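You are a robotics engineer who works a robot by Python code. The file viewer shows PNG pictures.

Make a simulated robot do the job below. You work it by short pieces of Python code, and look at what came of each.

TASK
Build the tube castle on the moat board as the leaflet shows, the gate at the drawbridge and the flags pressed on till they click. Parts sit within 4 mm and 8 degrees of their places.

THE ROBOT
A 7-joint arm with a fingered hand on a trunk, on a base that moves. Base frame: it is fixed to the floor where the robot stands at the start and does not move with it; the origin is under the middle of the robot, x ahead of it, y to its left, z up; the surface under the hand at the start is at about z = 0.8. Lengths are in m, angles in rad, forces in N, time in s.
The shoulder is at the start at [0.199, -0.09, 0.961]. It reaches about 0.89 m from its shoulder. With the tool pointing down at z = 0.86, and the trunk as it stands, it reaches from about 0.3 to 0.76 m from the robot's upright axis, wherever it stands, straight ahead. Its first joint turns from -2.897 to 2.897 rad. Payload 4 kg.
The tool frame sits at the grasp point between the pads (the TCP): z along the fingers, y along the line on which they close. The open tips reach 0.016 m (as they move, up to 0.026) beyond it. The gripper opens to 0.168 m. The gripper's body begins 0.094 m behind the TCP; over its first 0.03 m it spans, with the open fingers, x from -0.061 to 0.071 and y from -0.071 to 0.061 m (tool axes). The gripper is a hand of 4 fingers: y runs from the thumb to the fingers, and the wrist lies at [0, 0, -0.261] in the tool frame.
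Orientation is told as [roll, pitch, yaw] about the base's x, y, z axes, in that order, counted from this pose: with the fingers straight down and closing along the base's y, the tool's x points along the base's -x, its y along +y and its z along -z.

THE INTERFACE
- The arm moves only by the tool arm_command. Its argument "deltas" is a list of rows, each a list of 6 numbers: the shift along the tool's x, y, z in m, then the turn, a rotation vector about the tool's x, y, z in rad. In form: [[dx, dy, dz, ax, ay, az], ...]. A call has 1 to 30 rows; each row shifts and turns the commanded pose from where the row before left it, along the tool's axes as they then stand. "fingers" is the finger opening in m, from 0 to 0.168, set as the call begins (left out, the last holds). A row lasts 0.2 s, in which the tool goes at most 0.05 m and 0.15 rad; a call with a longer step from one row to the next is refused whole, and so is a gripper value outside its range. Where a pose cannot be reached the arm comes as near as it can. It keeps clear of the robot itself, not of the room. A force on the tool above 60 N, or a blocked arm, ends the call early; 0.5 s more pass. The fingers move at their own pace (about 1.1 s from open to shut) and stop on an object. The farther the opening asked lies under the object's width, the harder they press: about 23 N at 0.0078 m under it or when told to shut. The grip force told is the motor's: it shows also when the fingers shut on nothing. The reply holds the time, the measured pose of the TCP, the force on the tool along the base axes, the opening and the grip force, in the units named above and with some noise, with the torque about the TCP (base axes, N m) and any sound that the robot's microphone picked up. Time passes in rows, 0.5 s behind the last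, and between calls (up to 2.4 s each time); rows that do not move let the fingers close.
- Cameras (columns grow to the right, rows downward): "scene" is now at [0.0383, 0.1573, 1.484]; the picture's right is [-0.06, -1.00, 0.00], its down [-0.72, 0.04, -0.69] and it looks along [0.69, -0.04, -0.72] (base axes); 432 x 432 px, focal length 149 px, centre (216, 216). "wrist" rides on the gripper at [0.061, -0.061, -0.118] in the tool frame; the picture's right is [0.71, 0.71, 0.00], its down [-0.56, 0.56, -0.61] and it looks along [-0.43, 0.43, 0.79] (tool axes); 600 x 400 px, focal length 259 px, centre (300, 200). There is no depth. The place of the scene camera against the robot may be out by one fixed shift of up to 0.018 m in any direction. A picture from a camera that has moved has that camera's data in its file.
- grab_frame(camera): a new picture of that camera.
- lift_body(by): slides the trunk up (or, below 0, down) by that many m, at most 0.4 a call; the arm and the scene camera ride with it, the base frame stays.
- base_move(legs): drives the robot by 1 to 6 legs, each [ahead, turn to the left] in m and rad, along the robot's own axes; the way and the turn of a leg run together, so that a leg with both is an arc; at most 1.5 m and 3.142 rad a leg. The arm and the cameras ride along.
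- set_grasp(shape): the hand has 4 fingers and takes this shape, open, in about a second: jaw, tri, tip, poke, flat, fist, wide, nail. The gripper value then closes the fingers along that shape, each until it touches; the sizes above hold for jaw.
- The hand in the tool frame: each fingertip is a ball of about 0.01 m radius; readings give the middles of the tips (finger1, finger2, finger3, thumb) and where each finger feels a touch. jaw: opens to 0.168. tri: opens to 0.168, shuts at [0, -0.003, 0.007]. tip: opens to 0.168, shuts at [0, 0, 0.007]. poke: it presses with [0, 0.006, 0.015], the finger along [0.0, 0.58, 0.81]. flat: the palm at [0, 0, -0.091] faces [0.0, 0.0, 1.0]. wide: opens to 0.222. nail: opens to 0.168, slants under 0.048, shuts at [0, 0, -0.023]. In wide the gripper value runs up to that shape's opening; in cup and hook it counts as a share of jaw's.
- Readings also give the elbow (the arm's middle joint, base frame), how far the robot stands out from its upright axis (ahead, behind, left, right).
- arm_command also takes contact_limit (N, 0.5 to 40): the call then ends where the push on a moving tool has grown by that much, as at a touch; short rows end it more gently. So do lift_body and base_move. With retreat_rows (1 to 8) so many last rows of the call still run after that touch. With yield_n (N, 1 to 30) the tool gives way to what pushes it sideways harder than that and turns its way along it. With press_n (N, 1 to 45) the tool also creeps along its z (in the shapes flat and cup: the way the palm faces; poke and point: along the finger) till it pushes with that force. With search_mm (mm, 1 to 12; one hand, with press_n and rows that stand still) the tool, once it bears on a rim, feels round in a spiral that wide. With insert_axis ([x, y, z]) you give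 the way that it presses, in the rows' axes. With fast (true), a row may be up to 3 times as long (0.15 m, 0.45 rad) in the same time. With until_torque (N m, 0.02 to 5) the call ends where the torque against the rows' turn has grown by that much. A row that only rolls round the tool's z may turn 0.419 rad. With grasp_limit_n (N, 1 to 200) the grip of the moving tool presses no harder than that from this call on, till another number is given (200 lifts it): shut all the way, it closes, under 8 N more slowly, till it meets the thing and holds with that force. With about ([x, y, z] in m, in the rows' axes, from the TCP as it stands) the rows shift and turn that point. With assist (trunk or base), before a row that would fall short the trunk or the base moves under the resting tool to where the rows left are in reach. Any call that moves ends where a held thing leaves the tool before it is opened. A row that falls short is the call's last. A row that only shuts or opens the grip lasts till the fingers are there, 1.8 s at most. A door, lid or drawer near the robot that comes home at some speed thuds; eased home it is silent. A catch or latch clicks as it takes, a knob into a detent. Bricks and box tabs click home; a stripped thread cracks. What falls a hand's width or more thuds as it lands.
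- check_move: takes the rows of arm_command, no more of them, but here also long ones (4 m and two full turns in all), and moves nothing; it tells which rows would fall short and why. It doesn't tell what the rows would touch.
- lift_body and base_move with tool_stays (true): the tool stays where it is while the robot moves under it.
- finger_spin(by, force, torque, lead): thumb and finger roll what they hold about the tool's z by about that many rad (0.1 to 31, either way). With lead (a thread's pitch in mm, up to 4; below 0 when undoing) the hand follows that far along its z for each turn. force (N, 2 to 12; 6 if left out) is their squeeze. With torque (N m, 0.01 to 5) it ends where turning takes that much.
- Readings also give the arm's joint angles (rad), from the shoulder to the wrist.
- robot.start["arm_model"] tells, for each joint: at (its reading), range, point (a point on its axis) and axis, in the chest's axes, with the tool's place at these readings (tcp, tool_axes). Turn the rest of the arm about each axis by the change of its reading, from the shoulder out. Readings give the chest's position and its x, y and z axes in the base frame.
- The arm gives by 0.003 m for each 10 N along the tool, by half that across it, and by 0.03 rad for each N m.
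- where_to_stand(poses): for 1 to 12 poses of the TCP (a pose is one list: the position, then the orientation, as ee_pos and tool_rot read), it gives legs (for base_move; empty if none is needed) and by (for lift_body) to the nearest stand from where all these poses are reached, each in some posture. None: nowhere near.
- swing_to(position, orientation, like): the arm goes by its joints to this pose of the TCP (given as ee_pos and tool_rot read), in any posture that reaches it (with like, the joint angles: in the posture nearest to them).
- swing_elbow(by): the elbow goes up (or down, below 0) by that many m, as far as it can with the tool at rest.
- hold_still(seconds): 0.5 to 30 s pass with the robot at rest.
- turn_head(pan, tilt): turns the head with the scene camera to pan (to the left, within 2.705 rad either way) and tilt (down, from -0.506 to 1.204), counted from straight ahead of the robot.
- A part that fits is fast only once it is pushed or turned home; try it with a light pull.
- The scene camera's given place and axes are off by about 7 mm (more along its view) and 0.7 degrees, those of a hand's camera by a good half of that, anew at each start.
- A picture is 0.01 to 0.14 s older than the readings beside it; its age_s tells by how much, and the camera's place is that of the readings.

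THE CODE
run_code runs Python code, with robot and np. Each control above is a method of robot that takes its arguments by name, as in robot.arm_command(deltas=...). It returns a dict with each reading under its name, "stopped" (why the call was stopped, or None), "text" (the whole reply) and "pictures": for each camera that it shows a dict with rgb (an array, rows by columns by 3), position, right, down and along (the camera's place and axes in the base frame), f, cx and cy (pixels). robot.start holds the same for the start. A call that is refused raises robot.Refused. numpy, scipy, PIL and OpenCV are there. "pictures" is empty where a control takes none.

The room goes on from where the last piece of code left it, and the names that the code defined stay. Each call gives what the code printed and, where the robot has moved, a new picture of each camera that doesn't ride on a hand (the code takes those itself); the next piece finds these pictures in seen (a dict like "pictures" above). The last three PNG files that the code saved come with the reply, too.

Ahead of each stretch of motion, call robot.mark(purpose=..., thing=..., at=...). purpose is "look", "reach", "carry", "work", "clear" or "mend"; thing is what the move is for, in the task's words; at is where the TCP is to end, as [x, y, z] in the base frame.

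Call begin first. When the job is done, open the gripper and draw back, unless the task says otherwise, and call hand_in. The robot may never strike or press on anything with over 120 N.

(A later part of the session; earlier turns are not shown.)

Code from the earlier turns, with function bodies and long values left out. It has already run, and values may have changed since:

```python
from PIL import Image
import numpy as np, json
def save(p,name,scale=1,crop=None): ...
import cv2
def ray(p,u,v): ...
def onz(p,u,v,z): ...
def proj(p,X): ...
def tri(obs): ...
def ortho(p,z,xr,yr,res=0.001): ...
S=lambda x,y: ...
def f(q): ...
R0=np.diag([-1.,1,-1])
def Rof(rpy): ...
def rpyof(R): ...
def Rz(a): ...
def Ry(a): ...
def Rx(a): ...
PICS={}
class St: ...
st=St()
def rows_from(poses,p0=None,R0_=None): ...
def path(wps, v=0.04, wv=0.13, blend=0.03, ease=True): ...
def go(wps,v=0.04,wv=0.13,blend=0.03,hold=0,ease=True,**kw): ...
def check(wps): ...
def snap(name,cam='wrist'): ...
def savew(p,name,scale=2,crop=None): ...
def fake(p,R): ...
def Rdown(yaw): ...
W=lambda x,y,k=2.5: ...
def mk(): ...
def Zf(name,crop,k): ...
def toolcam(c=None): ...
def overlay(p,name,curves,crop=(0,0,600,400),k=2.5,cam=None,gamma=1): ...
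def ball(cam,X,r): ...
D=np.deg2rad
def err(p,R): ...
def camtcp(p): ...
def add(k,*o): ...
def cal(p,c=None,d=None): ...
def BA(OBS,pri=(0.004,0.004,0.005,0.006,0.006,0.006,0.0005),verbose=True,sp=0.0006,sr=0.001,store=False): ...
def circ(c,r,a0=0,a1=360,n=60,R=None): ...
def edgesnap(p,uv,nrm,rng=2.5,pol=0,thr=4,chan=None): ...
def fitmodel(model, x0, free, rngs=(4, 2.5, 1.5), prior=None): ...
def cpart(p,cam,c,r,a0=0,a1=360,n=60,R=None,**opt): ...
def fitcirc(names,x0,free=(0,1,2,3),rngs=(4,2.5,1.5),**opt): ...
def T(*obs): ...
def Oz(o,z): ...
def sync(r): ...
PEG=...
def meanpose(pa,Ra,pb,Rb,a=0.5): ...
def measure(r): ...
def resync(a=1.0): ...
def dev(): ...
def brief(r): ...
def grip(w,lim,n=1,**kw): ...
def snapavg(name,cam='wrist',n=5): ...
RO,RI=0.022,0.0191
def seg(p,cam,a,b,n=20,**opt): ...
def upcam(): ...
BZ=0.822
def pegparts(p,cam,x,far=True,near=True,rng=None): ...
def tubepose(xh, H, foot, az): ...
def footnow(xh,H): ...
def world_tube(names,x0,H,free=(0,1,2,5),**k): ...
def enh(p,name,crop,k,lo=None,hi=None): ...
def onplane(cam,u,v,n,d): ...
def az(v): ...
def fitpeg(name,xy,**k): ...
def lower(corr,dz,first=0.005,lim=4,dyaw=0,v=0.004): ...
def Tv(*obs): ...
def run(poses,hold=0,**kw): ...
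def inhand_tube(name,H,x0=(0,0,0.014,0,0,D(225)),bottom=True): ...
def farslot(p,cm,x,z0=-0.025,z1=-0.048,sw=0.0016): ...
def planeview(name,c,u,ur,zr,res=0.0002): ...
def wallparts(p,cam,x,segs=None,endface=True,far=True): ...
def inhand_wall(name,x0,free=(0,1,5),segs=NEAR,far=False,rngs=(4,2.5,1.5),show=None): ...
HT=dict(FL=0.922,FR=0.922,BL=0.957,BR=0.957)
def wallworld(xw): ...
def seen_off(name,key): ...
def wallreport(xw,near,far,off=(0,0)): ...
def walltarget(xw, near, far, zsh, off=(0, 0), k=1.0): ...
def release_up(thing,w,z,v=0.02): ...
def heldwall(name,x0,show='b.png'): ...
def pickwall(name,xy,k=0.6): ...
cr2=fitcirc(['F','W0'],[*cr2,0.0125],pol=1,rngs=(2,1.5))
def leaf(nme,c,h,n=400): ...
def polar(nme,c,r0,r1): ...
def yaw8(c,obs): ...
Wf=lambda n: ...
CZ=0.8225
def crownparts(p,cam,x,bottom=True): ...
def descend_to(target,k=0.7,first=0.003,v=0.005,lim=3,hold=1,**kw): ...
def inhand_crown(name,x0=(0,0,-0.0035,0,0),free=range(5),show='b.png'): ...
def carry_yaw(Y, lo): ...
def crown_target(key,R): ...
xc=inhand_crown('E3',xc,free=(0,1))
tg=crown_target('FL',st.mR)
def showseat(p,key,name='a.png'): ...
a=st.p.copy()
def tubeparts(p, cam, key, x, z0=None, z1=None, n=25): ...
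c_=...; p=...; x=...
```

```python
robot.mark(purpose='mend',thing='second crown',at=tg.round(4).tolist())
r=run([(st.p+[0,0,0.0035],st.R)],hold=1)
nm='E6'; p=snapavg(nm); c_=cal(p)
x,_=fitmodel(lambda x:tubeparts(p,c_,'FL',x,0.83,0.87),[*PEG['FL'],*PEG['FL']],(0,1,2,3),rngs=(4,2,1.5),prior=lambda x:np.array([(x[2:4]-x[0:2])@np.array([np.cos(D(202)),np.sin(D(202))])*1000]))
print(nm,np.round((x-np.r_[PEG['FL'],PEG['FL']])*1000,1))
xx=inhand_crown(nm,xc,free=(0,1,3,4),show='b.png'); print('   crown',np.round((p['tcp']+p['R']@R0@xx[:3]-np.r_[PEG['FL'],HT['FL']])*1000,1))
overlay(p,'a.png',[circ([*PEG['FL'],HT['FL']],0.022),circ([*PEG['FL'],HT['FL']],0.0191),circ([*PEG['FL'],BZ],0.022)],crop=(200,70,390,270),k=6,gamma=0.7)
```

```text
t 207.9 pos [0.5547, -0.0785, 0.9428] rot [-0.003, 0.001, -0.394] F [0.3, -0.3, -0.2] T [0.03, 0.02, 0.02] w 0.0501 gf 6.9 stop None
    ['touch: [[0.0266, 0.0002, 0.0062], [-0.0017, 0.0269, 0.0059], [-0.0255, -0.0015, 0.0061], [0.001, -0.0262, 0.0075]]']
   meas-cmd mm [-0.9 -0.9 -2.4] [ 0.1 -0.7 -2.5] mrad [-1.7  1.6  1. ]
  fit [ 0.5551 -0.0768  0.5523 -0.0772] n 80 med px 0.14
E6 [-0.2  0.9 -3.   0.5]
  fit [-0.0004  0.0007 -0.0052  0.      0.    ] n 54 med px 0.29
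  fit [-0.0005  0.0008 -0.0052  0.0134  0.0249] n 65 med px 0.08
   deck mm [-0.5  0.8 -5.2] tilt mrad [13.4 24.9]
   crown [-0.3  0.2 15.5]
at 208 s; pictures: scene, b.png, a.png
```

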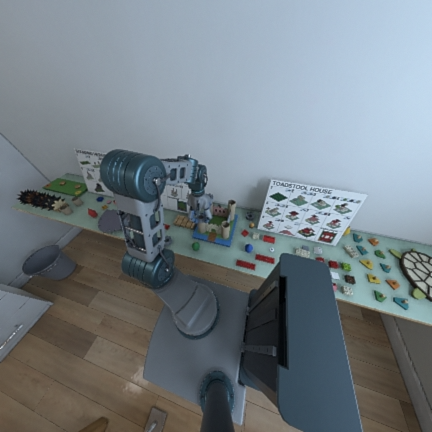

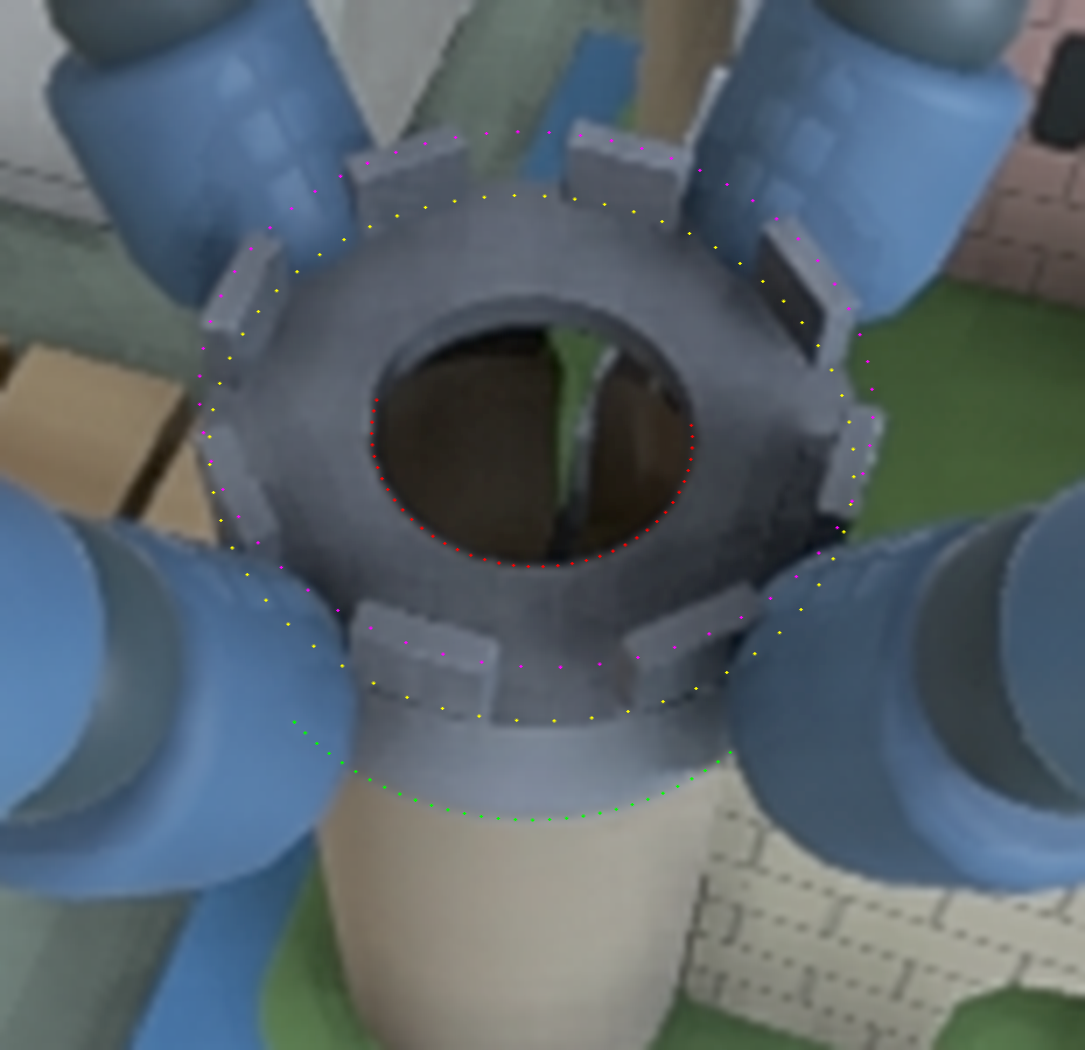

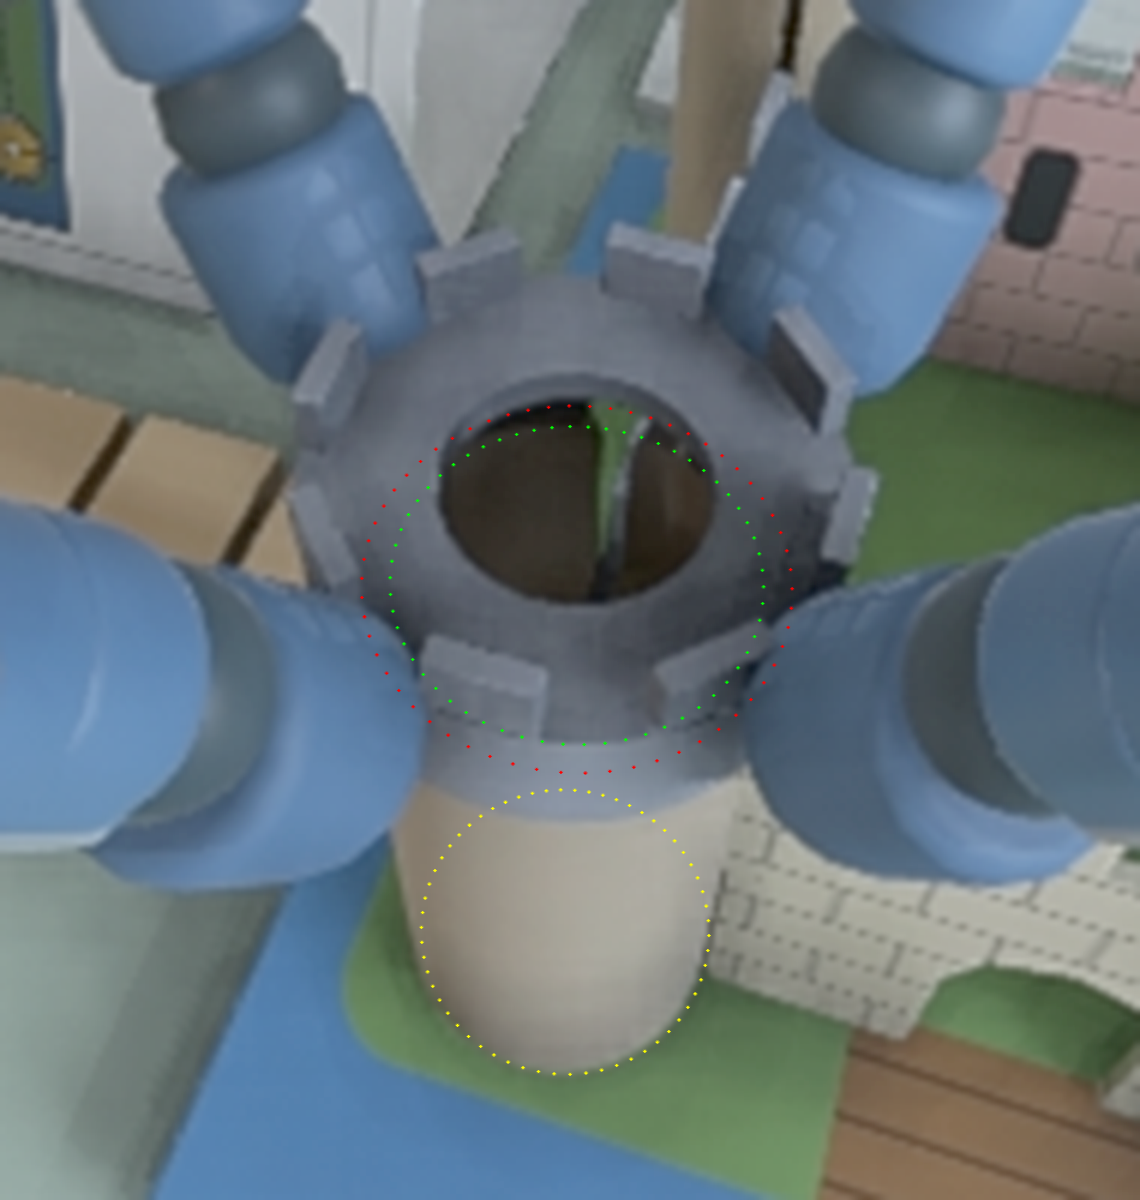

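```python
robot.mark(purpose='work',thing='second crown',at=tg.round(4).tolist())
r=run([(st.p+[-0.0001,0.0005,0],st.R)],hold=9,press_n=5)
p=snapavg('E7'); showseat(p,'FL'); print(st.mp-tg)
```

```text
t 210.4 pos [0.5559, -0.0784, 0.929] rot [-0.004, 0.001, -0.394] F [-0.5, -0.7, 2.9] T [-0.07, 0.02, 0.02] w 0.0504 gf 7.5 stop None
    ['mean force: [0.04, 0.01, 0.77]', 'touch: [[0.027, 0.0003, 0.0058], [-0.0008, 0.0266, 0.0054], [-0.0266, -0.001, 0.0061], [0.0002, -0.0259, 0.0064]]']
   meas-cmd mm [ 0.4 -1.3 -0.4] [ 0.9 -0.2  0.4] mrad [-3.6  1.8  0.3]
[ 0.0003  0.0007 -0.0008]
at 210 s; pictures: scene, a.png
```

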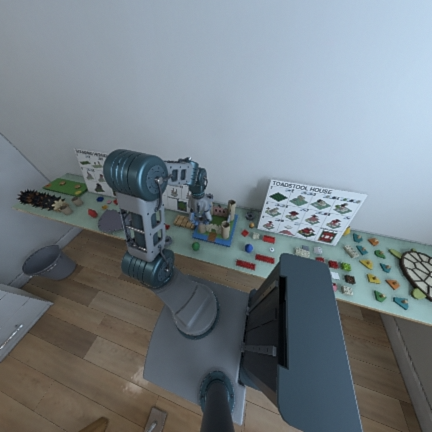

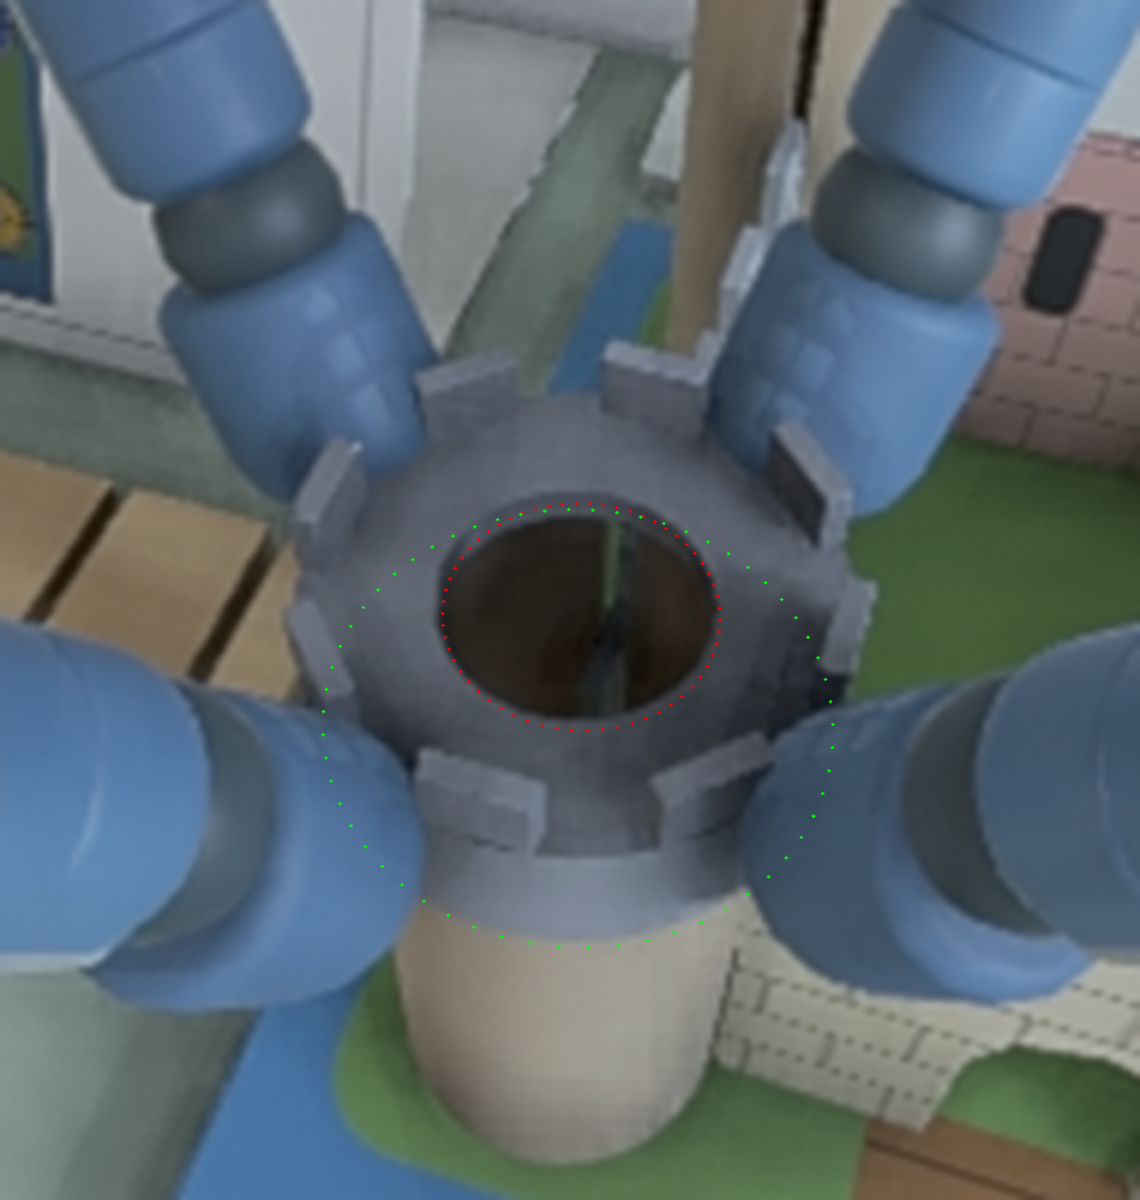

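```python
robot.mark(purpose='clear',thing='second crown',at=[0.556,-0.078,0.965])
r=grip(0.064,7.5,n=1)
p=snapavg('E8'); showseat(p,'FL','b.png')
robot.mark(purpose='reach',thing='third crown',at=[float(cr2[0]),float(cr2[1]),CZ])
a=st.p.copy(); Rp=Rdown(D(-32))
r=go([(a+[0,0,0.042],None),([0.52,-0.035,0.972],None),([cr2[0]+0.01,cr2[1]-0.012,0.93],Rp),([cr2[0],cr2[1],0.89],Rp),([cr2[0],cr2[1],0.862],Rp)],v=0.04,blend=0.03,hold=2)
p=snapavg('F1'); savew(p,'c.png',2.5)
x=fitcirc(['F1'],cr2,free=(0,1),rngs=(6,3,1.5)); print(x-cr2, st.mp)
overlay(p,'a.png',[circ(x[:3],0.013),circ(x[:3],0.026)],crop=(200,70,390,270),k=6,gamma=0.8)
```

```text
t 211.4 pos [0.555, -0.0776, 0.9282] rot [-0.003, 0.001, -0.394] F [0.2, 0.3, 0.0] T [-0.03, 0.02, -0.01] w 0.0654 gf 0.0 stop None
    ['mean force: [0.17, 0.1, 1.82]']
   meas-cmd mm [-0.5 -0.5 -1.2] [-0.3  0.7 -2.5] mrad [-2.   1.5  0.7]
    tips [[0.0409, 0.0003, 0.0055], [-0.0001, 0.0422, 0.0077], [-0.0422, -0.0001, 0.0053], [0.0004, -0.0406, 0.0062]]
t 213.7 pos [0.4265, 0.0833, 0.8614] rot [0.002, 0.002, -0.56] F [-0.2, -0.2, 0.0] T [-0.03, 0.0, 0.02] w 0.064 gf 0.1 stop None
    ['mean force: [0.27, 0.22, -0.68]']
   meas-cmd mm [-0.1  0.4 -0.6] [ 0.8  1.9 -0.3] mrad [ 2.9  0.6 -0.3]
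  fit [0.4263 0.0831 0.8192 0.0131] n 52 med px 0.11
[-0.0003  0.0001  0.      0.    ] [0.4269 0.0841 0.8616]
at 214 s; pictures: scene, b.png, c.png, a.png
```

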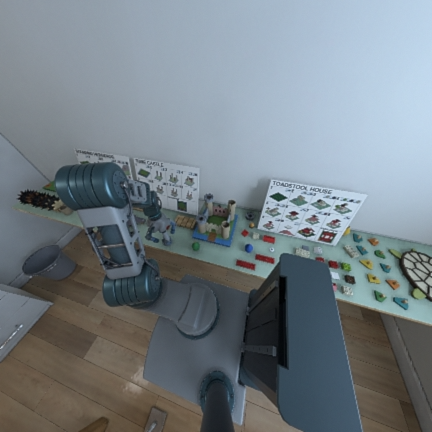

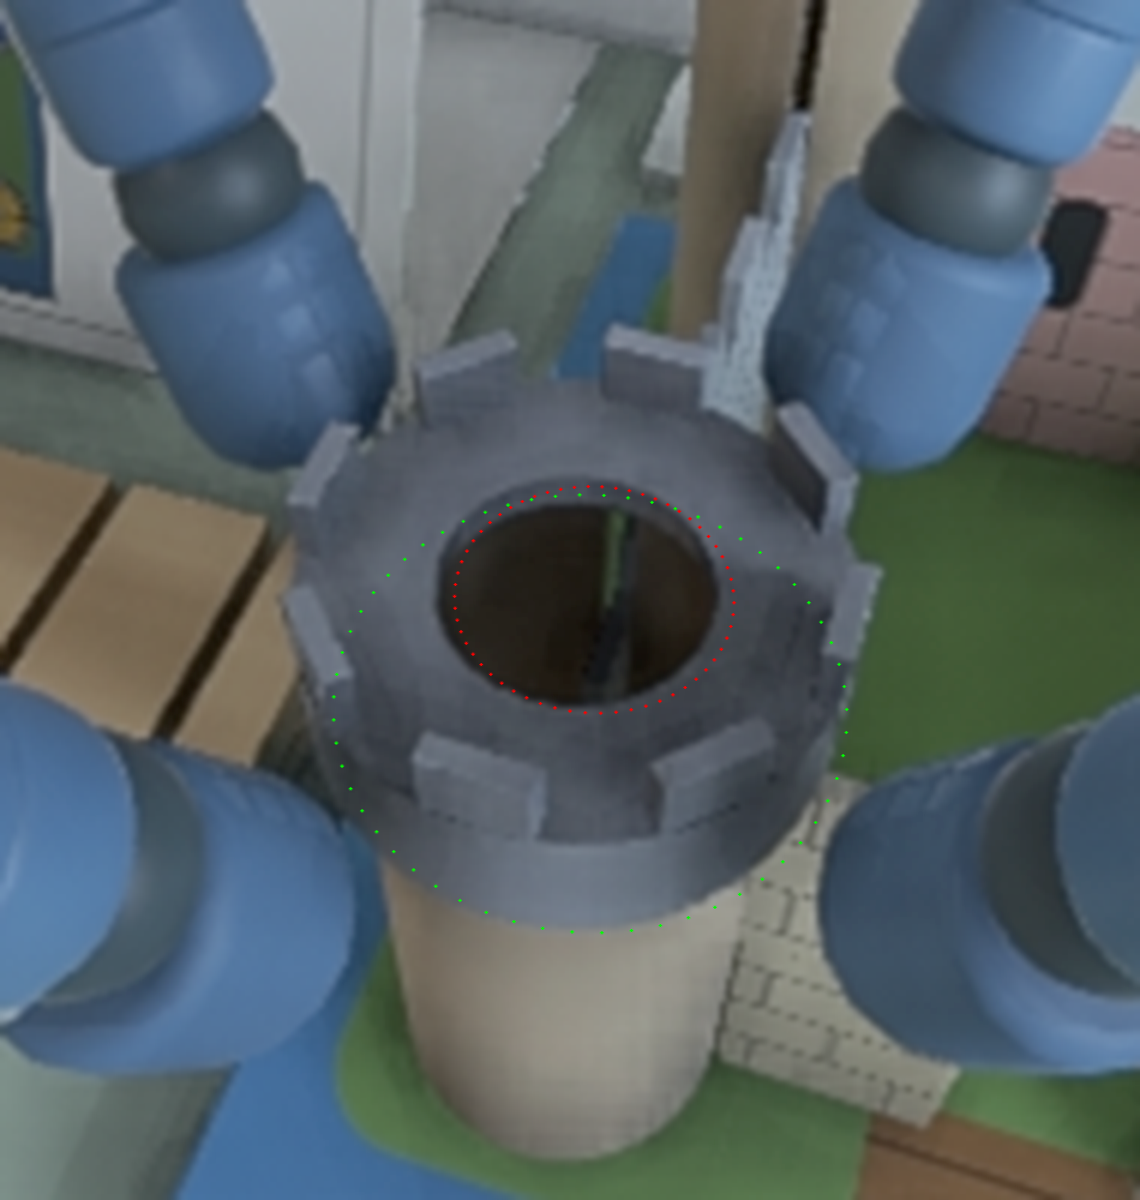

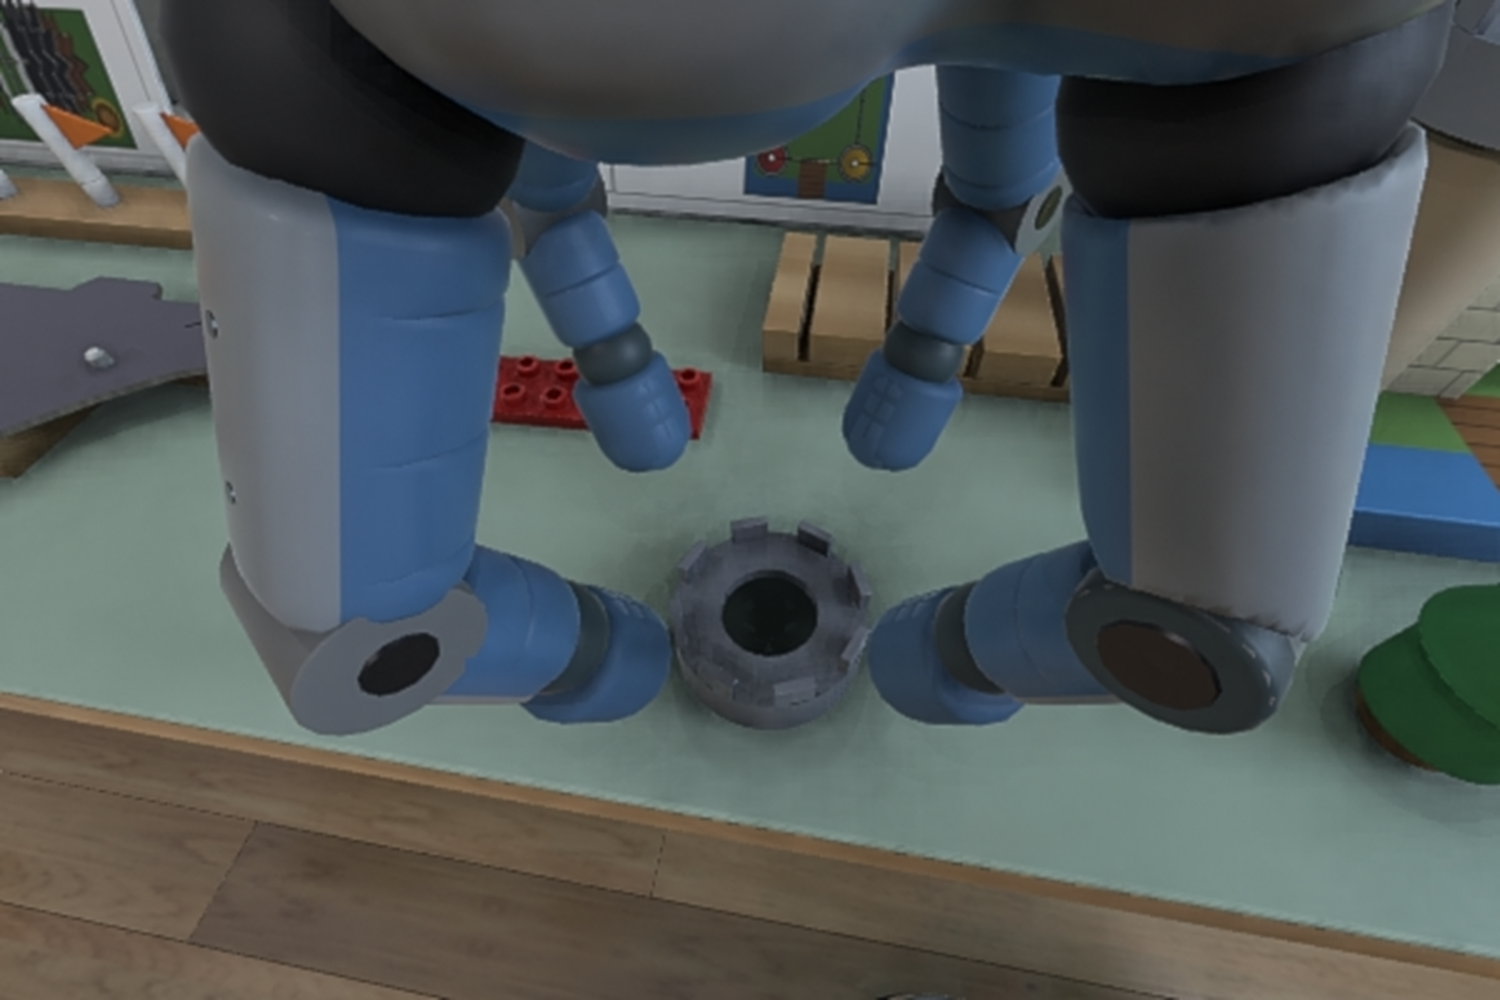

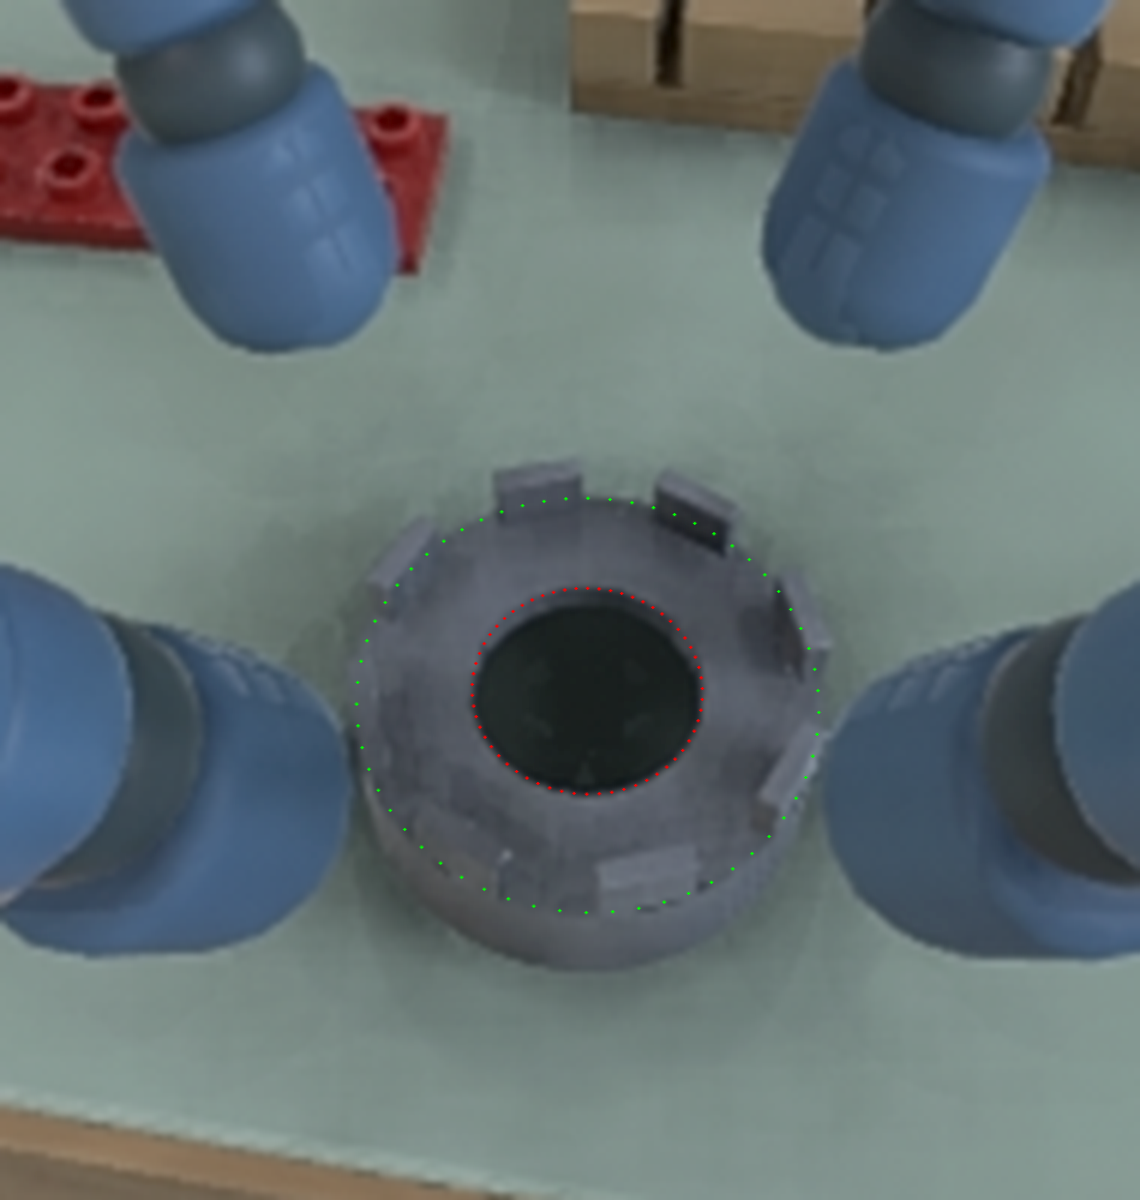

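```python
Z=Zf('F1',(200,70,390,270),6)
Y=yaw8(x,[Z(538,469),Z(700,492),Z(400,553),Z(790,775),Z(648,858)]); print(Y)
r=descend_to([x[0],x[1],CZ],k=0.6,first=0.008,v=0.008,lim=5)
r=grip(0.0,7.5)
p=snapavg('F2'); zc=x[2]-st.mp[2]; print('deck rel',zc)
xc=inhand_crown('F2',(0,0,zc,0,0),free=(0,1))
savew(p,'c.png',2.5)
```

```text
(np.float64(25.67684131518642), np.float64(0.9784860145957774))
t 215.7 pos [0.426, 0.0807, 0.8212] rot [0.002, 0.002, -0.56] F [-0.3, -0.8, 0.2] T [-0.03, -0.03, 0.05] w 0.064 gf 0.1 stop None
   meas-cmd mm [-0.1 -1.7 -1.7] [ 0.3  0.5 -2.6] mrad [ 3.   0.2 -0.9]
t 216.8 pos [0.426, 0.0804, 0.8215] rot [0.002, 0.002, -0.56] F [0.3, 0.1, -0.5] T [0.01, 0.01, -0.04] w 0.0482 gf 7.3 stop None
    ['mean force: [-0.09, -0.17, 0.09]', 'touch: [[0.0283, 0.0009, 0.0069], [0.0, 0.0281, 0.0071], [-0.0257, 0.0006, 0.0057], [0.0012, -0.0259, 0.0056]]']
   meas-cmd mm [-0.1 -2.  -1.4] [ 0.5  0.2 -2.3] mrad [ 3.1 -0.  -1. ]
    tips [[0.0355, -0.0001, 0.0072], [-0.0004, 0.035, 0.0071], [-0.0342, 0.0003, 0.0068], [0.0, -0.0331, 0.007]]
deck rel -0.00181870501194914
  fit [-0.0013  0.0009 -0.0018  0.      0.    ] n 58 med px 0.16
  fit [-0.0015  0.0006 -0.0018  0.      0.    ] n 60 med px 0.23
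   deck mm [-1.5  0.6 -1.8] tilt mrad [0. 0.]
at 217 s; pictures: scene, b.png, c.png
```

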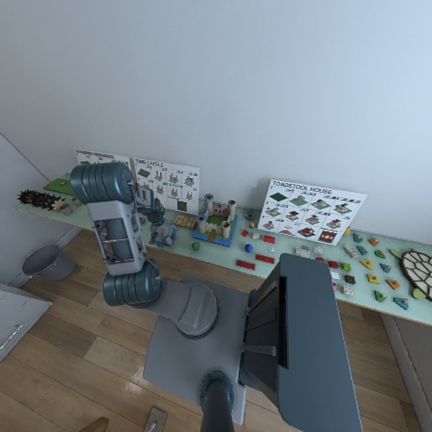

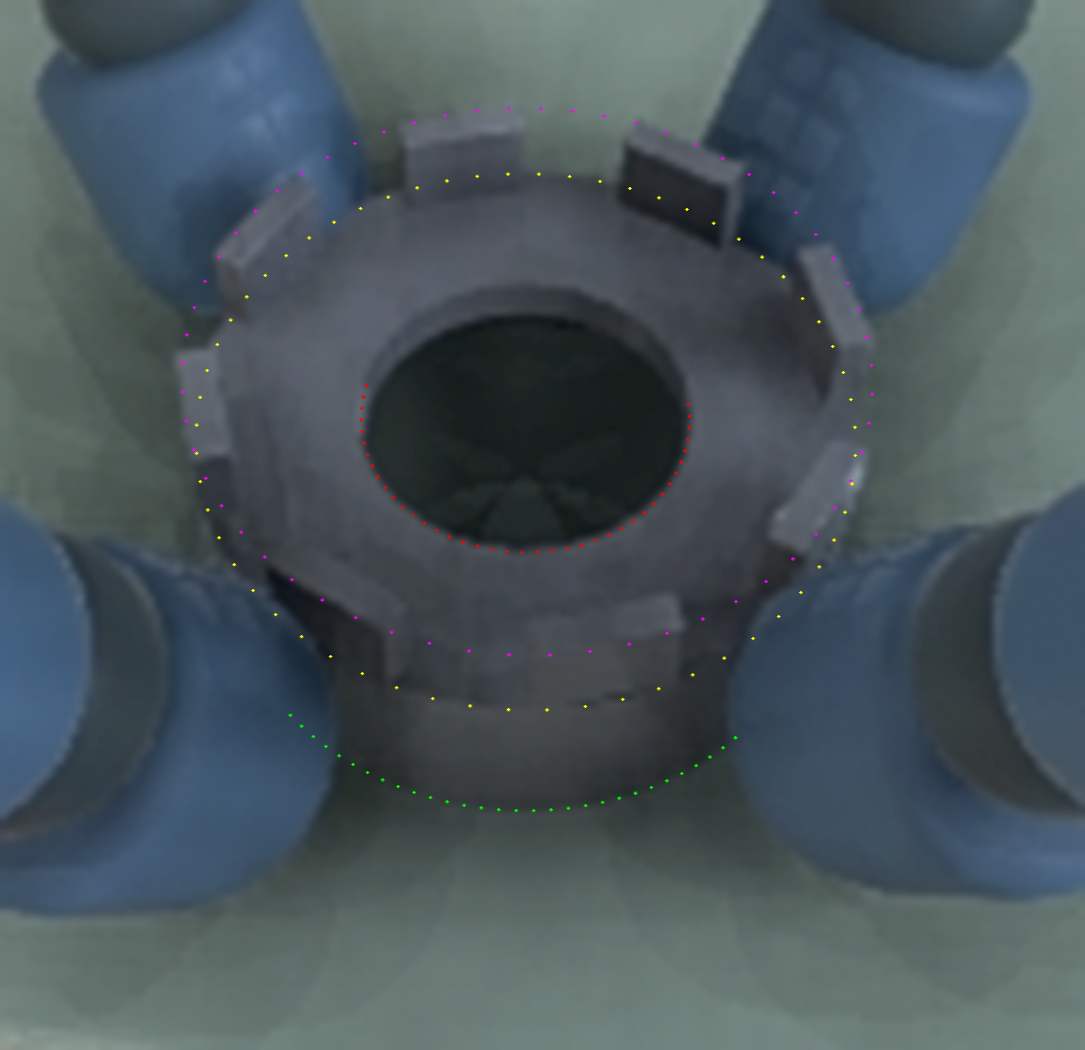

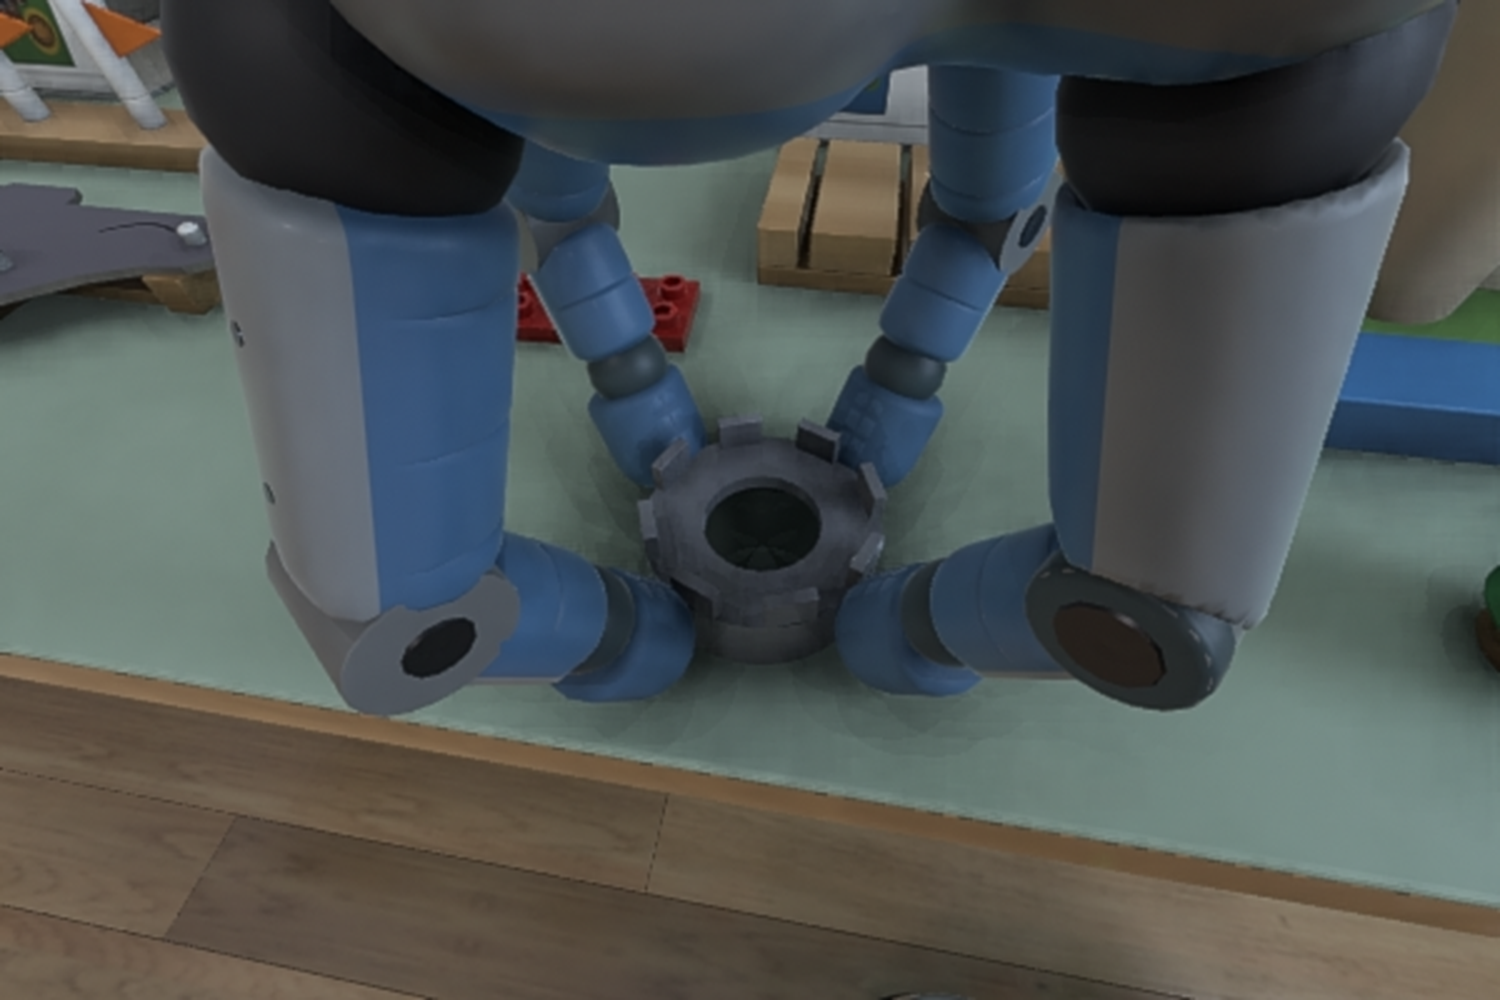

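```python
def crops(P,name,half=0.05,size=230,maxn=24,names=None):
    tiles=[]
    for n,p in PICS.items():
        if names and n not in names: continue
        if p['rgb'].shape[1]!=600: continue
        c_=cal(p); d=(np.asarray(P)-c_['position'])@c_['along']
        if d<0.03: continue
        u,v=proj(c_,np.asarray(P)[None])[0]
        if not(5<u<595 and 5<v<395): continue
        # skip places hidden by the hand
        h=half*c_['f']/d*1.1
        im=Image.fromarray(p['rgb']).crop((int(u-h),int(v-h),int(u+h),int(v+h))).resize((size,size),Image.LANCZOS).rotate(180)
        a=np.array(im); cv2.putText(a,n,(3,14),cv2.FONT_HERSHEY_SIMPLEX,0.5,(255,255,0),1); tiles.append((v,a))
    tiles.sort(key=lambda t:t[0]); tiles=[t[1] for t in tiles[:maxn]]
    while len(tiles)%6: tiles.append(np.zeros((size,size,3),np.uint8))
    Image.fromarray(np.vstack([np.hstack(tiles[i:i+6]) for i in range(0,len(tiles),6)])).save(name)
crops([0.45,-0.10,0.84],'a.png'); crops([0.528,-0.365,0.84],'b.png')
```

```text
at 217 s; pictures: a.png, b.png
```

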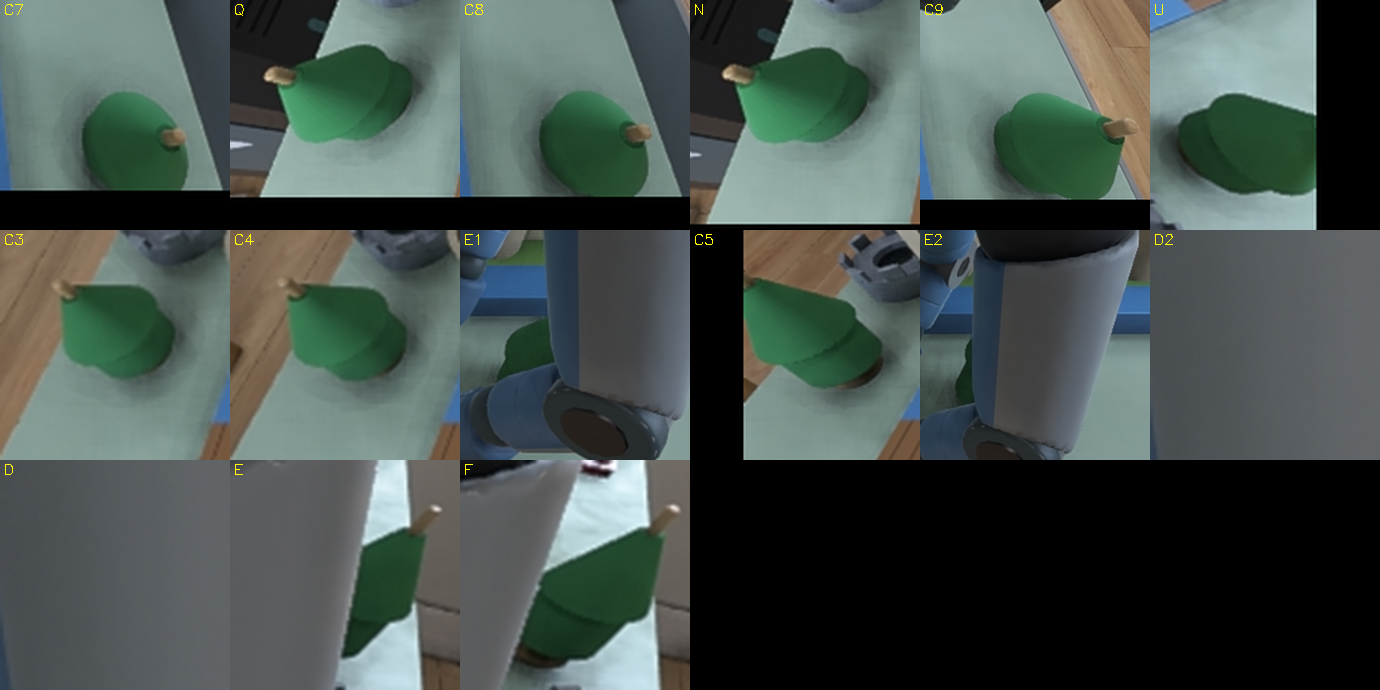

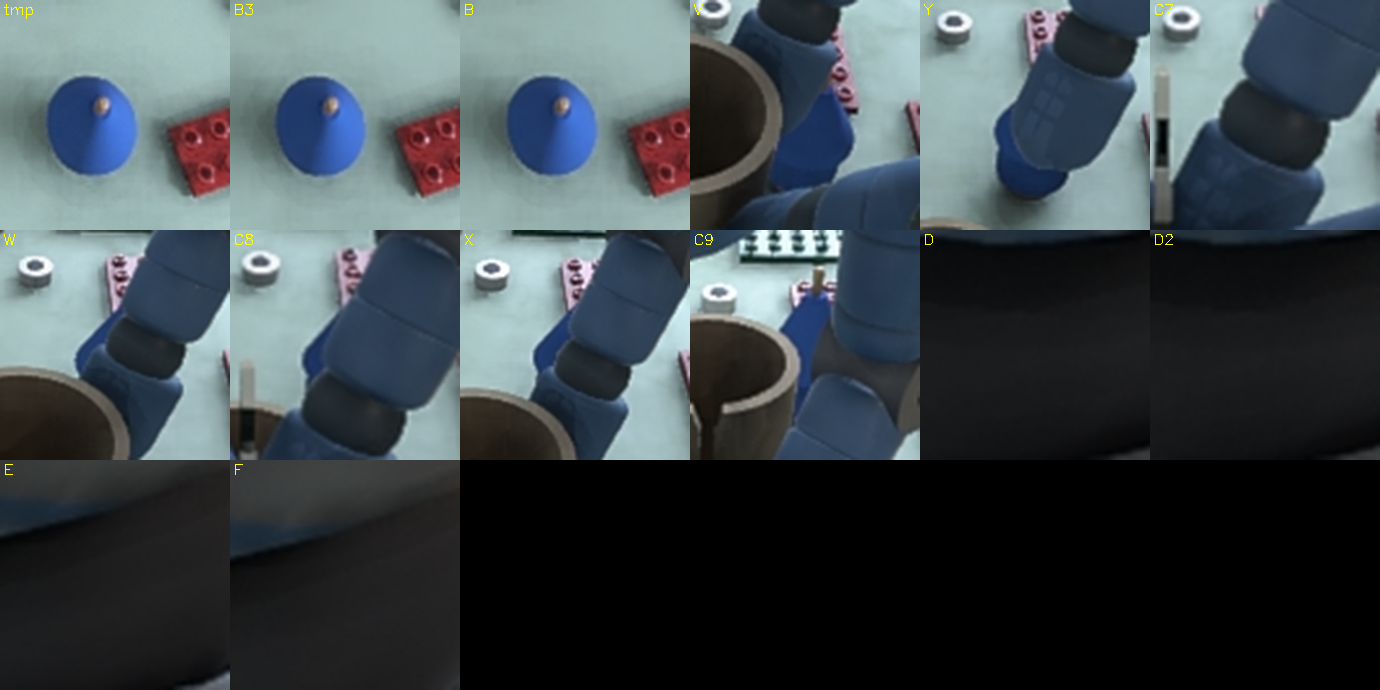

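```python
Z=Zf('F2',(215,100,370,250),7)
cw=st.mp+st.mR@R0@xc[:3]
Y=yaw8(cw,[Z(464,124),Z(686,152),Z(836,296),Z(818,495),Z(205,403),Z(265,222)]); print(Y)
yy=carry_yaw(Y[0],-65); Rc=Rdown(D(yy)); print(yy)
tg=crown_target('FR',Rc); print(tg)
robot.mark(purpose='carry',thing='third crown',at=tg.round(4).tolist())
a=st.p.copy()
r=go([(a+[0,0,0.06],None),([0.455,0.02,0.96],None),([0.50,-0.10,0.98],None),([tg[0],tg[1],0.98],Rc),([tg[0],tg[1],tg[2]+0.021],Rc)],v=0.04,blend=0.025,hold=3)
p=snapavg('F3'); savew(p,'c.png',2.5)
xc=inhand_crown('F3',xc,free=(0,1))
overlay(p,'a.png',[circ([*PEG['FR'],HT['FR']],0.022),circ([*PEG['FR'],HT['FR']],0.0191),circ([*PEG['FR'],BZ],0.022)],crop=(200,70,390,270),k=6,gamma=0.7)
print(st.mp, crown_target('FR',st.mR))
```

```text
(np.float64(25.353280843661466), np.float64(0.9983023397126871))
-53.3295607648262
[ 0.5653 -0.2143  0.9268]
t 220.5 pos [0.563, -0.2163, 0.9446] rot [0.001, -0.002, -0.929] F [-0.5, -0.2, 0.4] T [0.03, 0.04, -0.02] w 0.0467 gf 7.2 stop None
    ['mean force: [0.1, -0.21, -0.26]', 'touch: [[0.0269, 0.0016, 0.0051], [-0.0009, 0.0283, 0.0068], [-0.0257, 0.0004, 0.007], [-0.0003, -0.0246, 0.0058]]']
   meas-cmd mm [-2.3 -2.  -3.2] [-2.  -0.4 -2.5] mrad [-2.2 -1.5  1.4]
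  fit [-0.0008  0.0016 -0.0018  0.      0.    ] n 53 med px 0.11
  fit [-0.0009  0.0013 -0.0018  0.      0.    ] n 64 med px 0.3
   deck mm [-0.9  1.3 -1.8] tilt mrad [0. 0.]
[ 0.5631 -0.2155  0.945 ] [ 0.5644 -0.2142  0.9268]
at 221 s; pictures: scene, c.png, b.png, a.png
```

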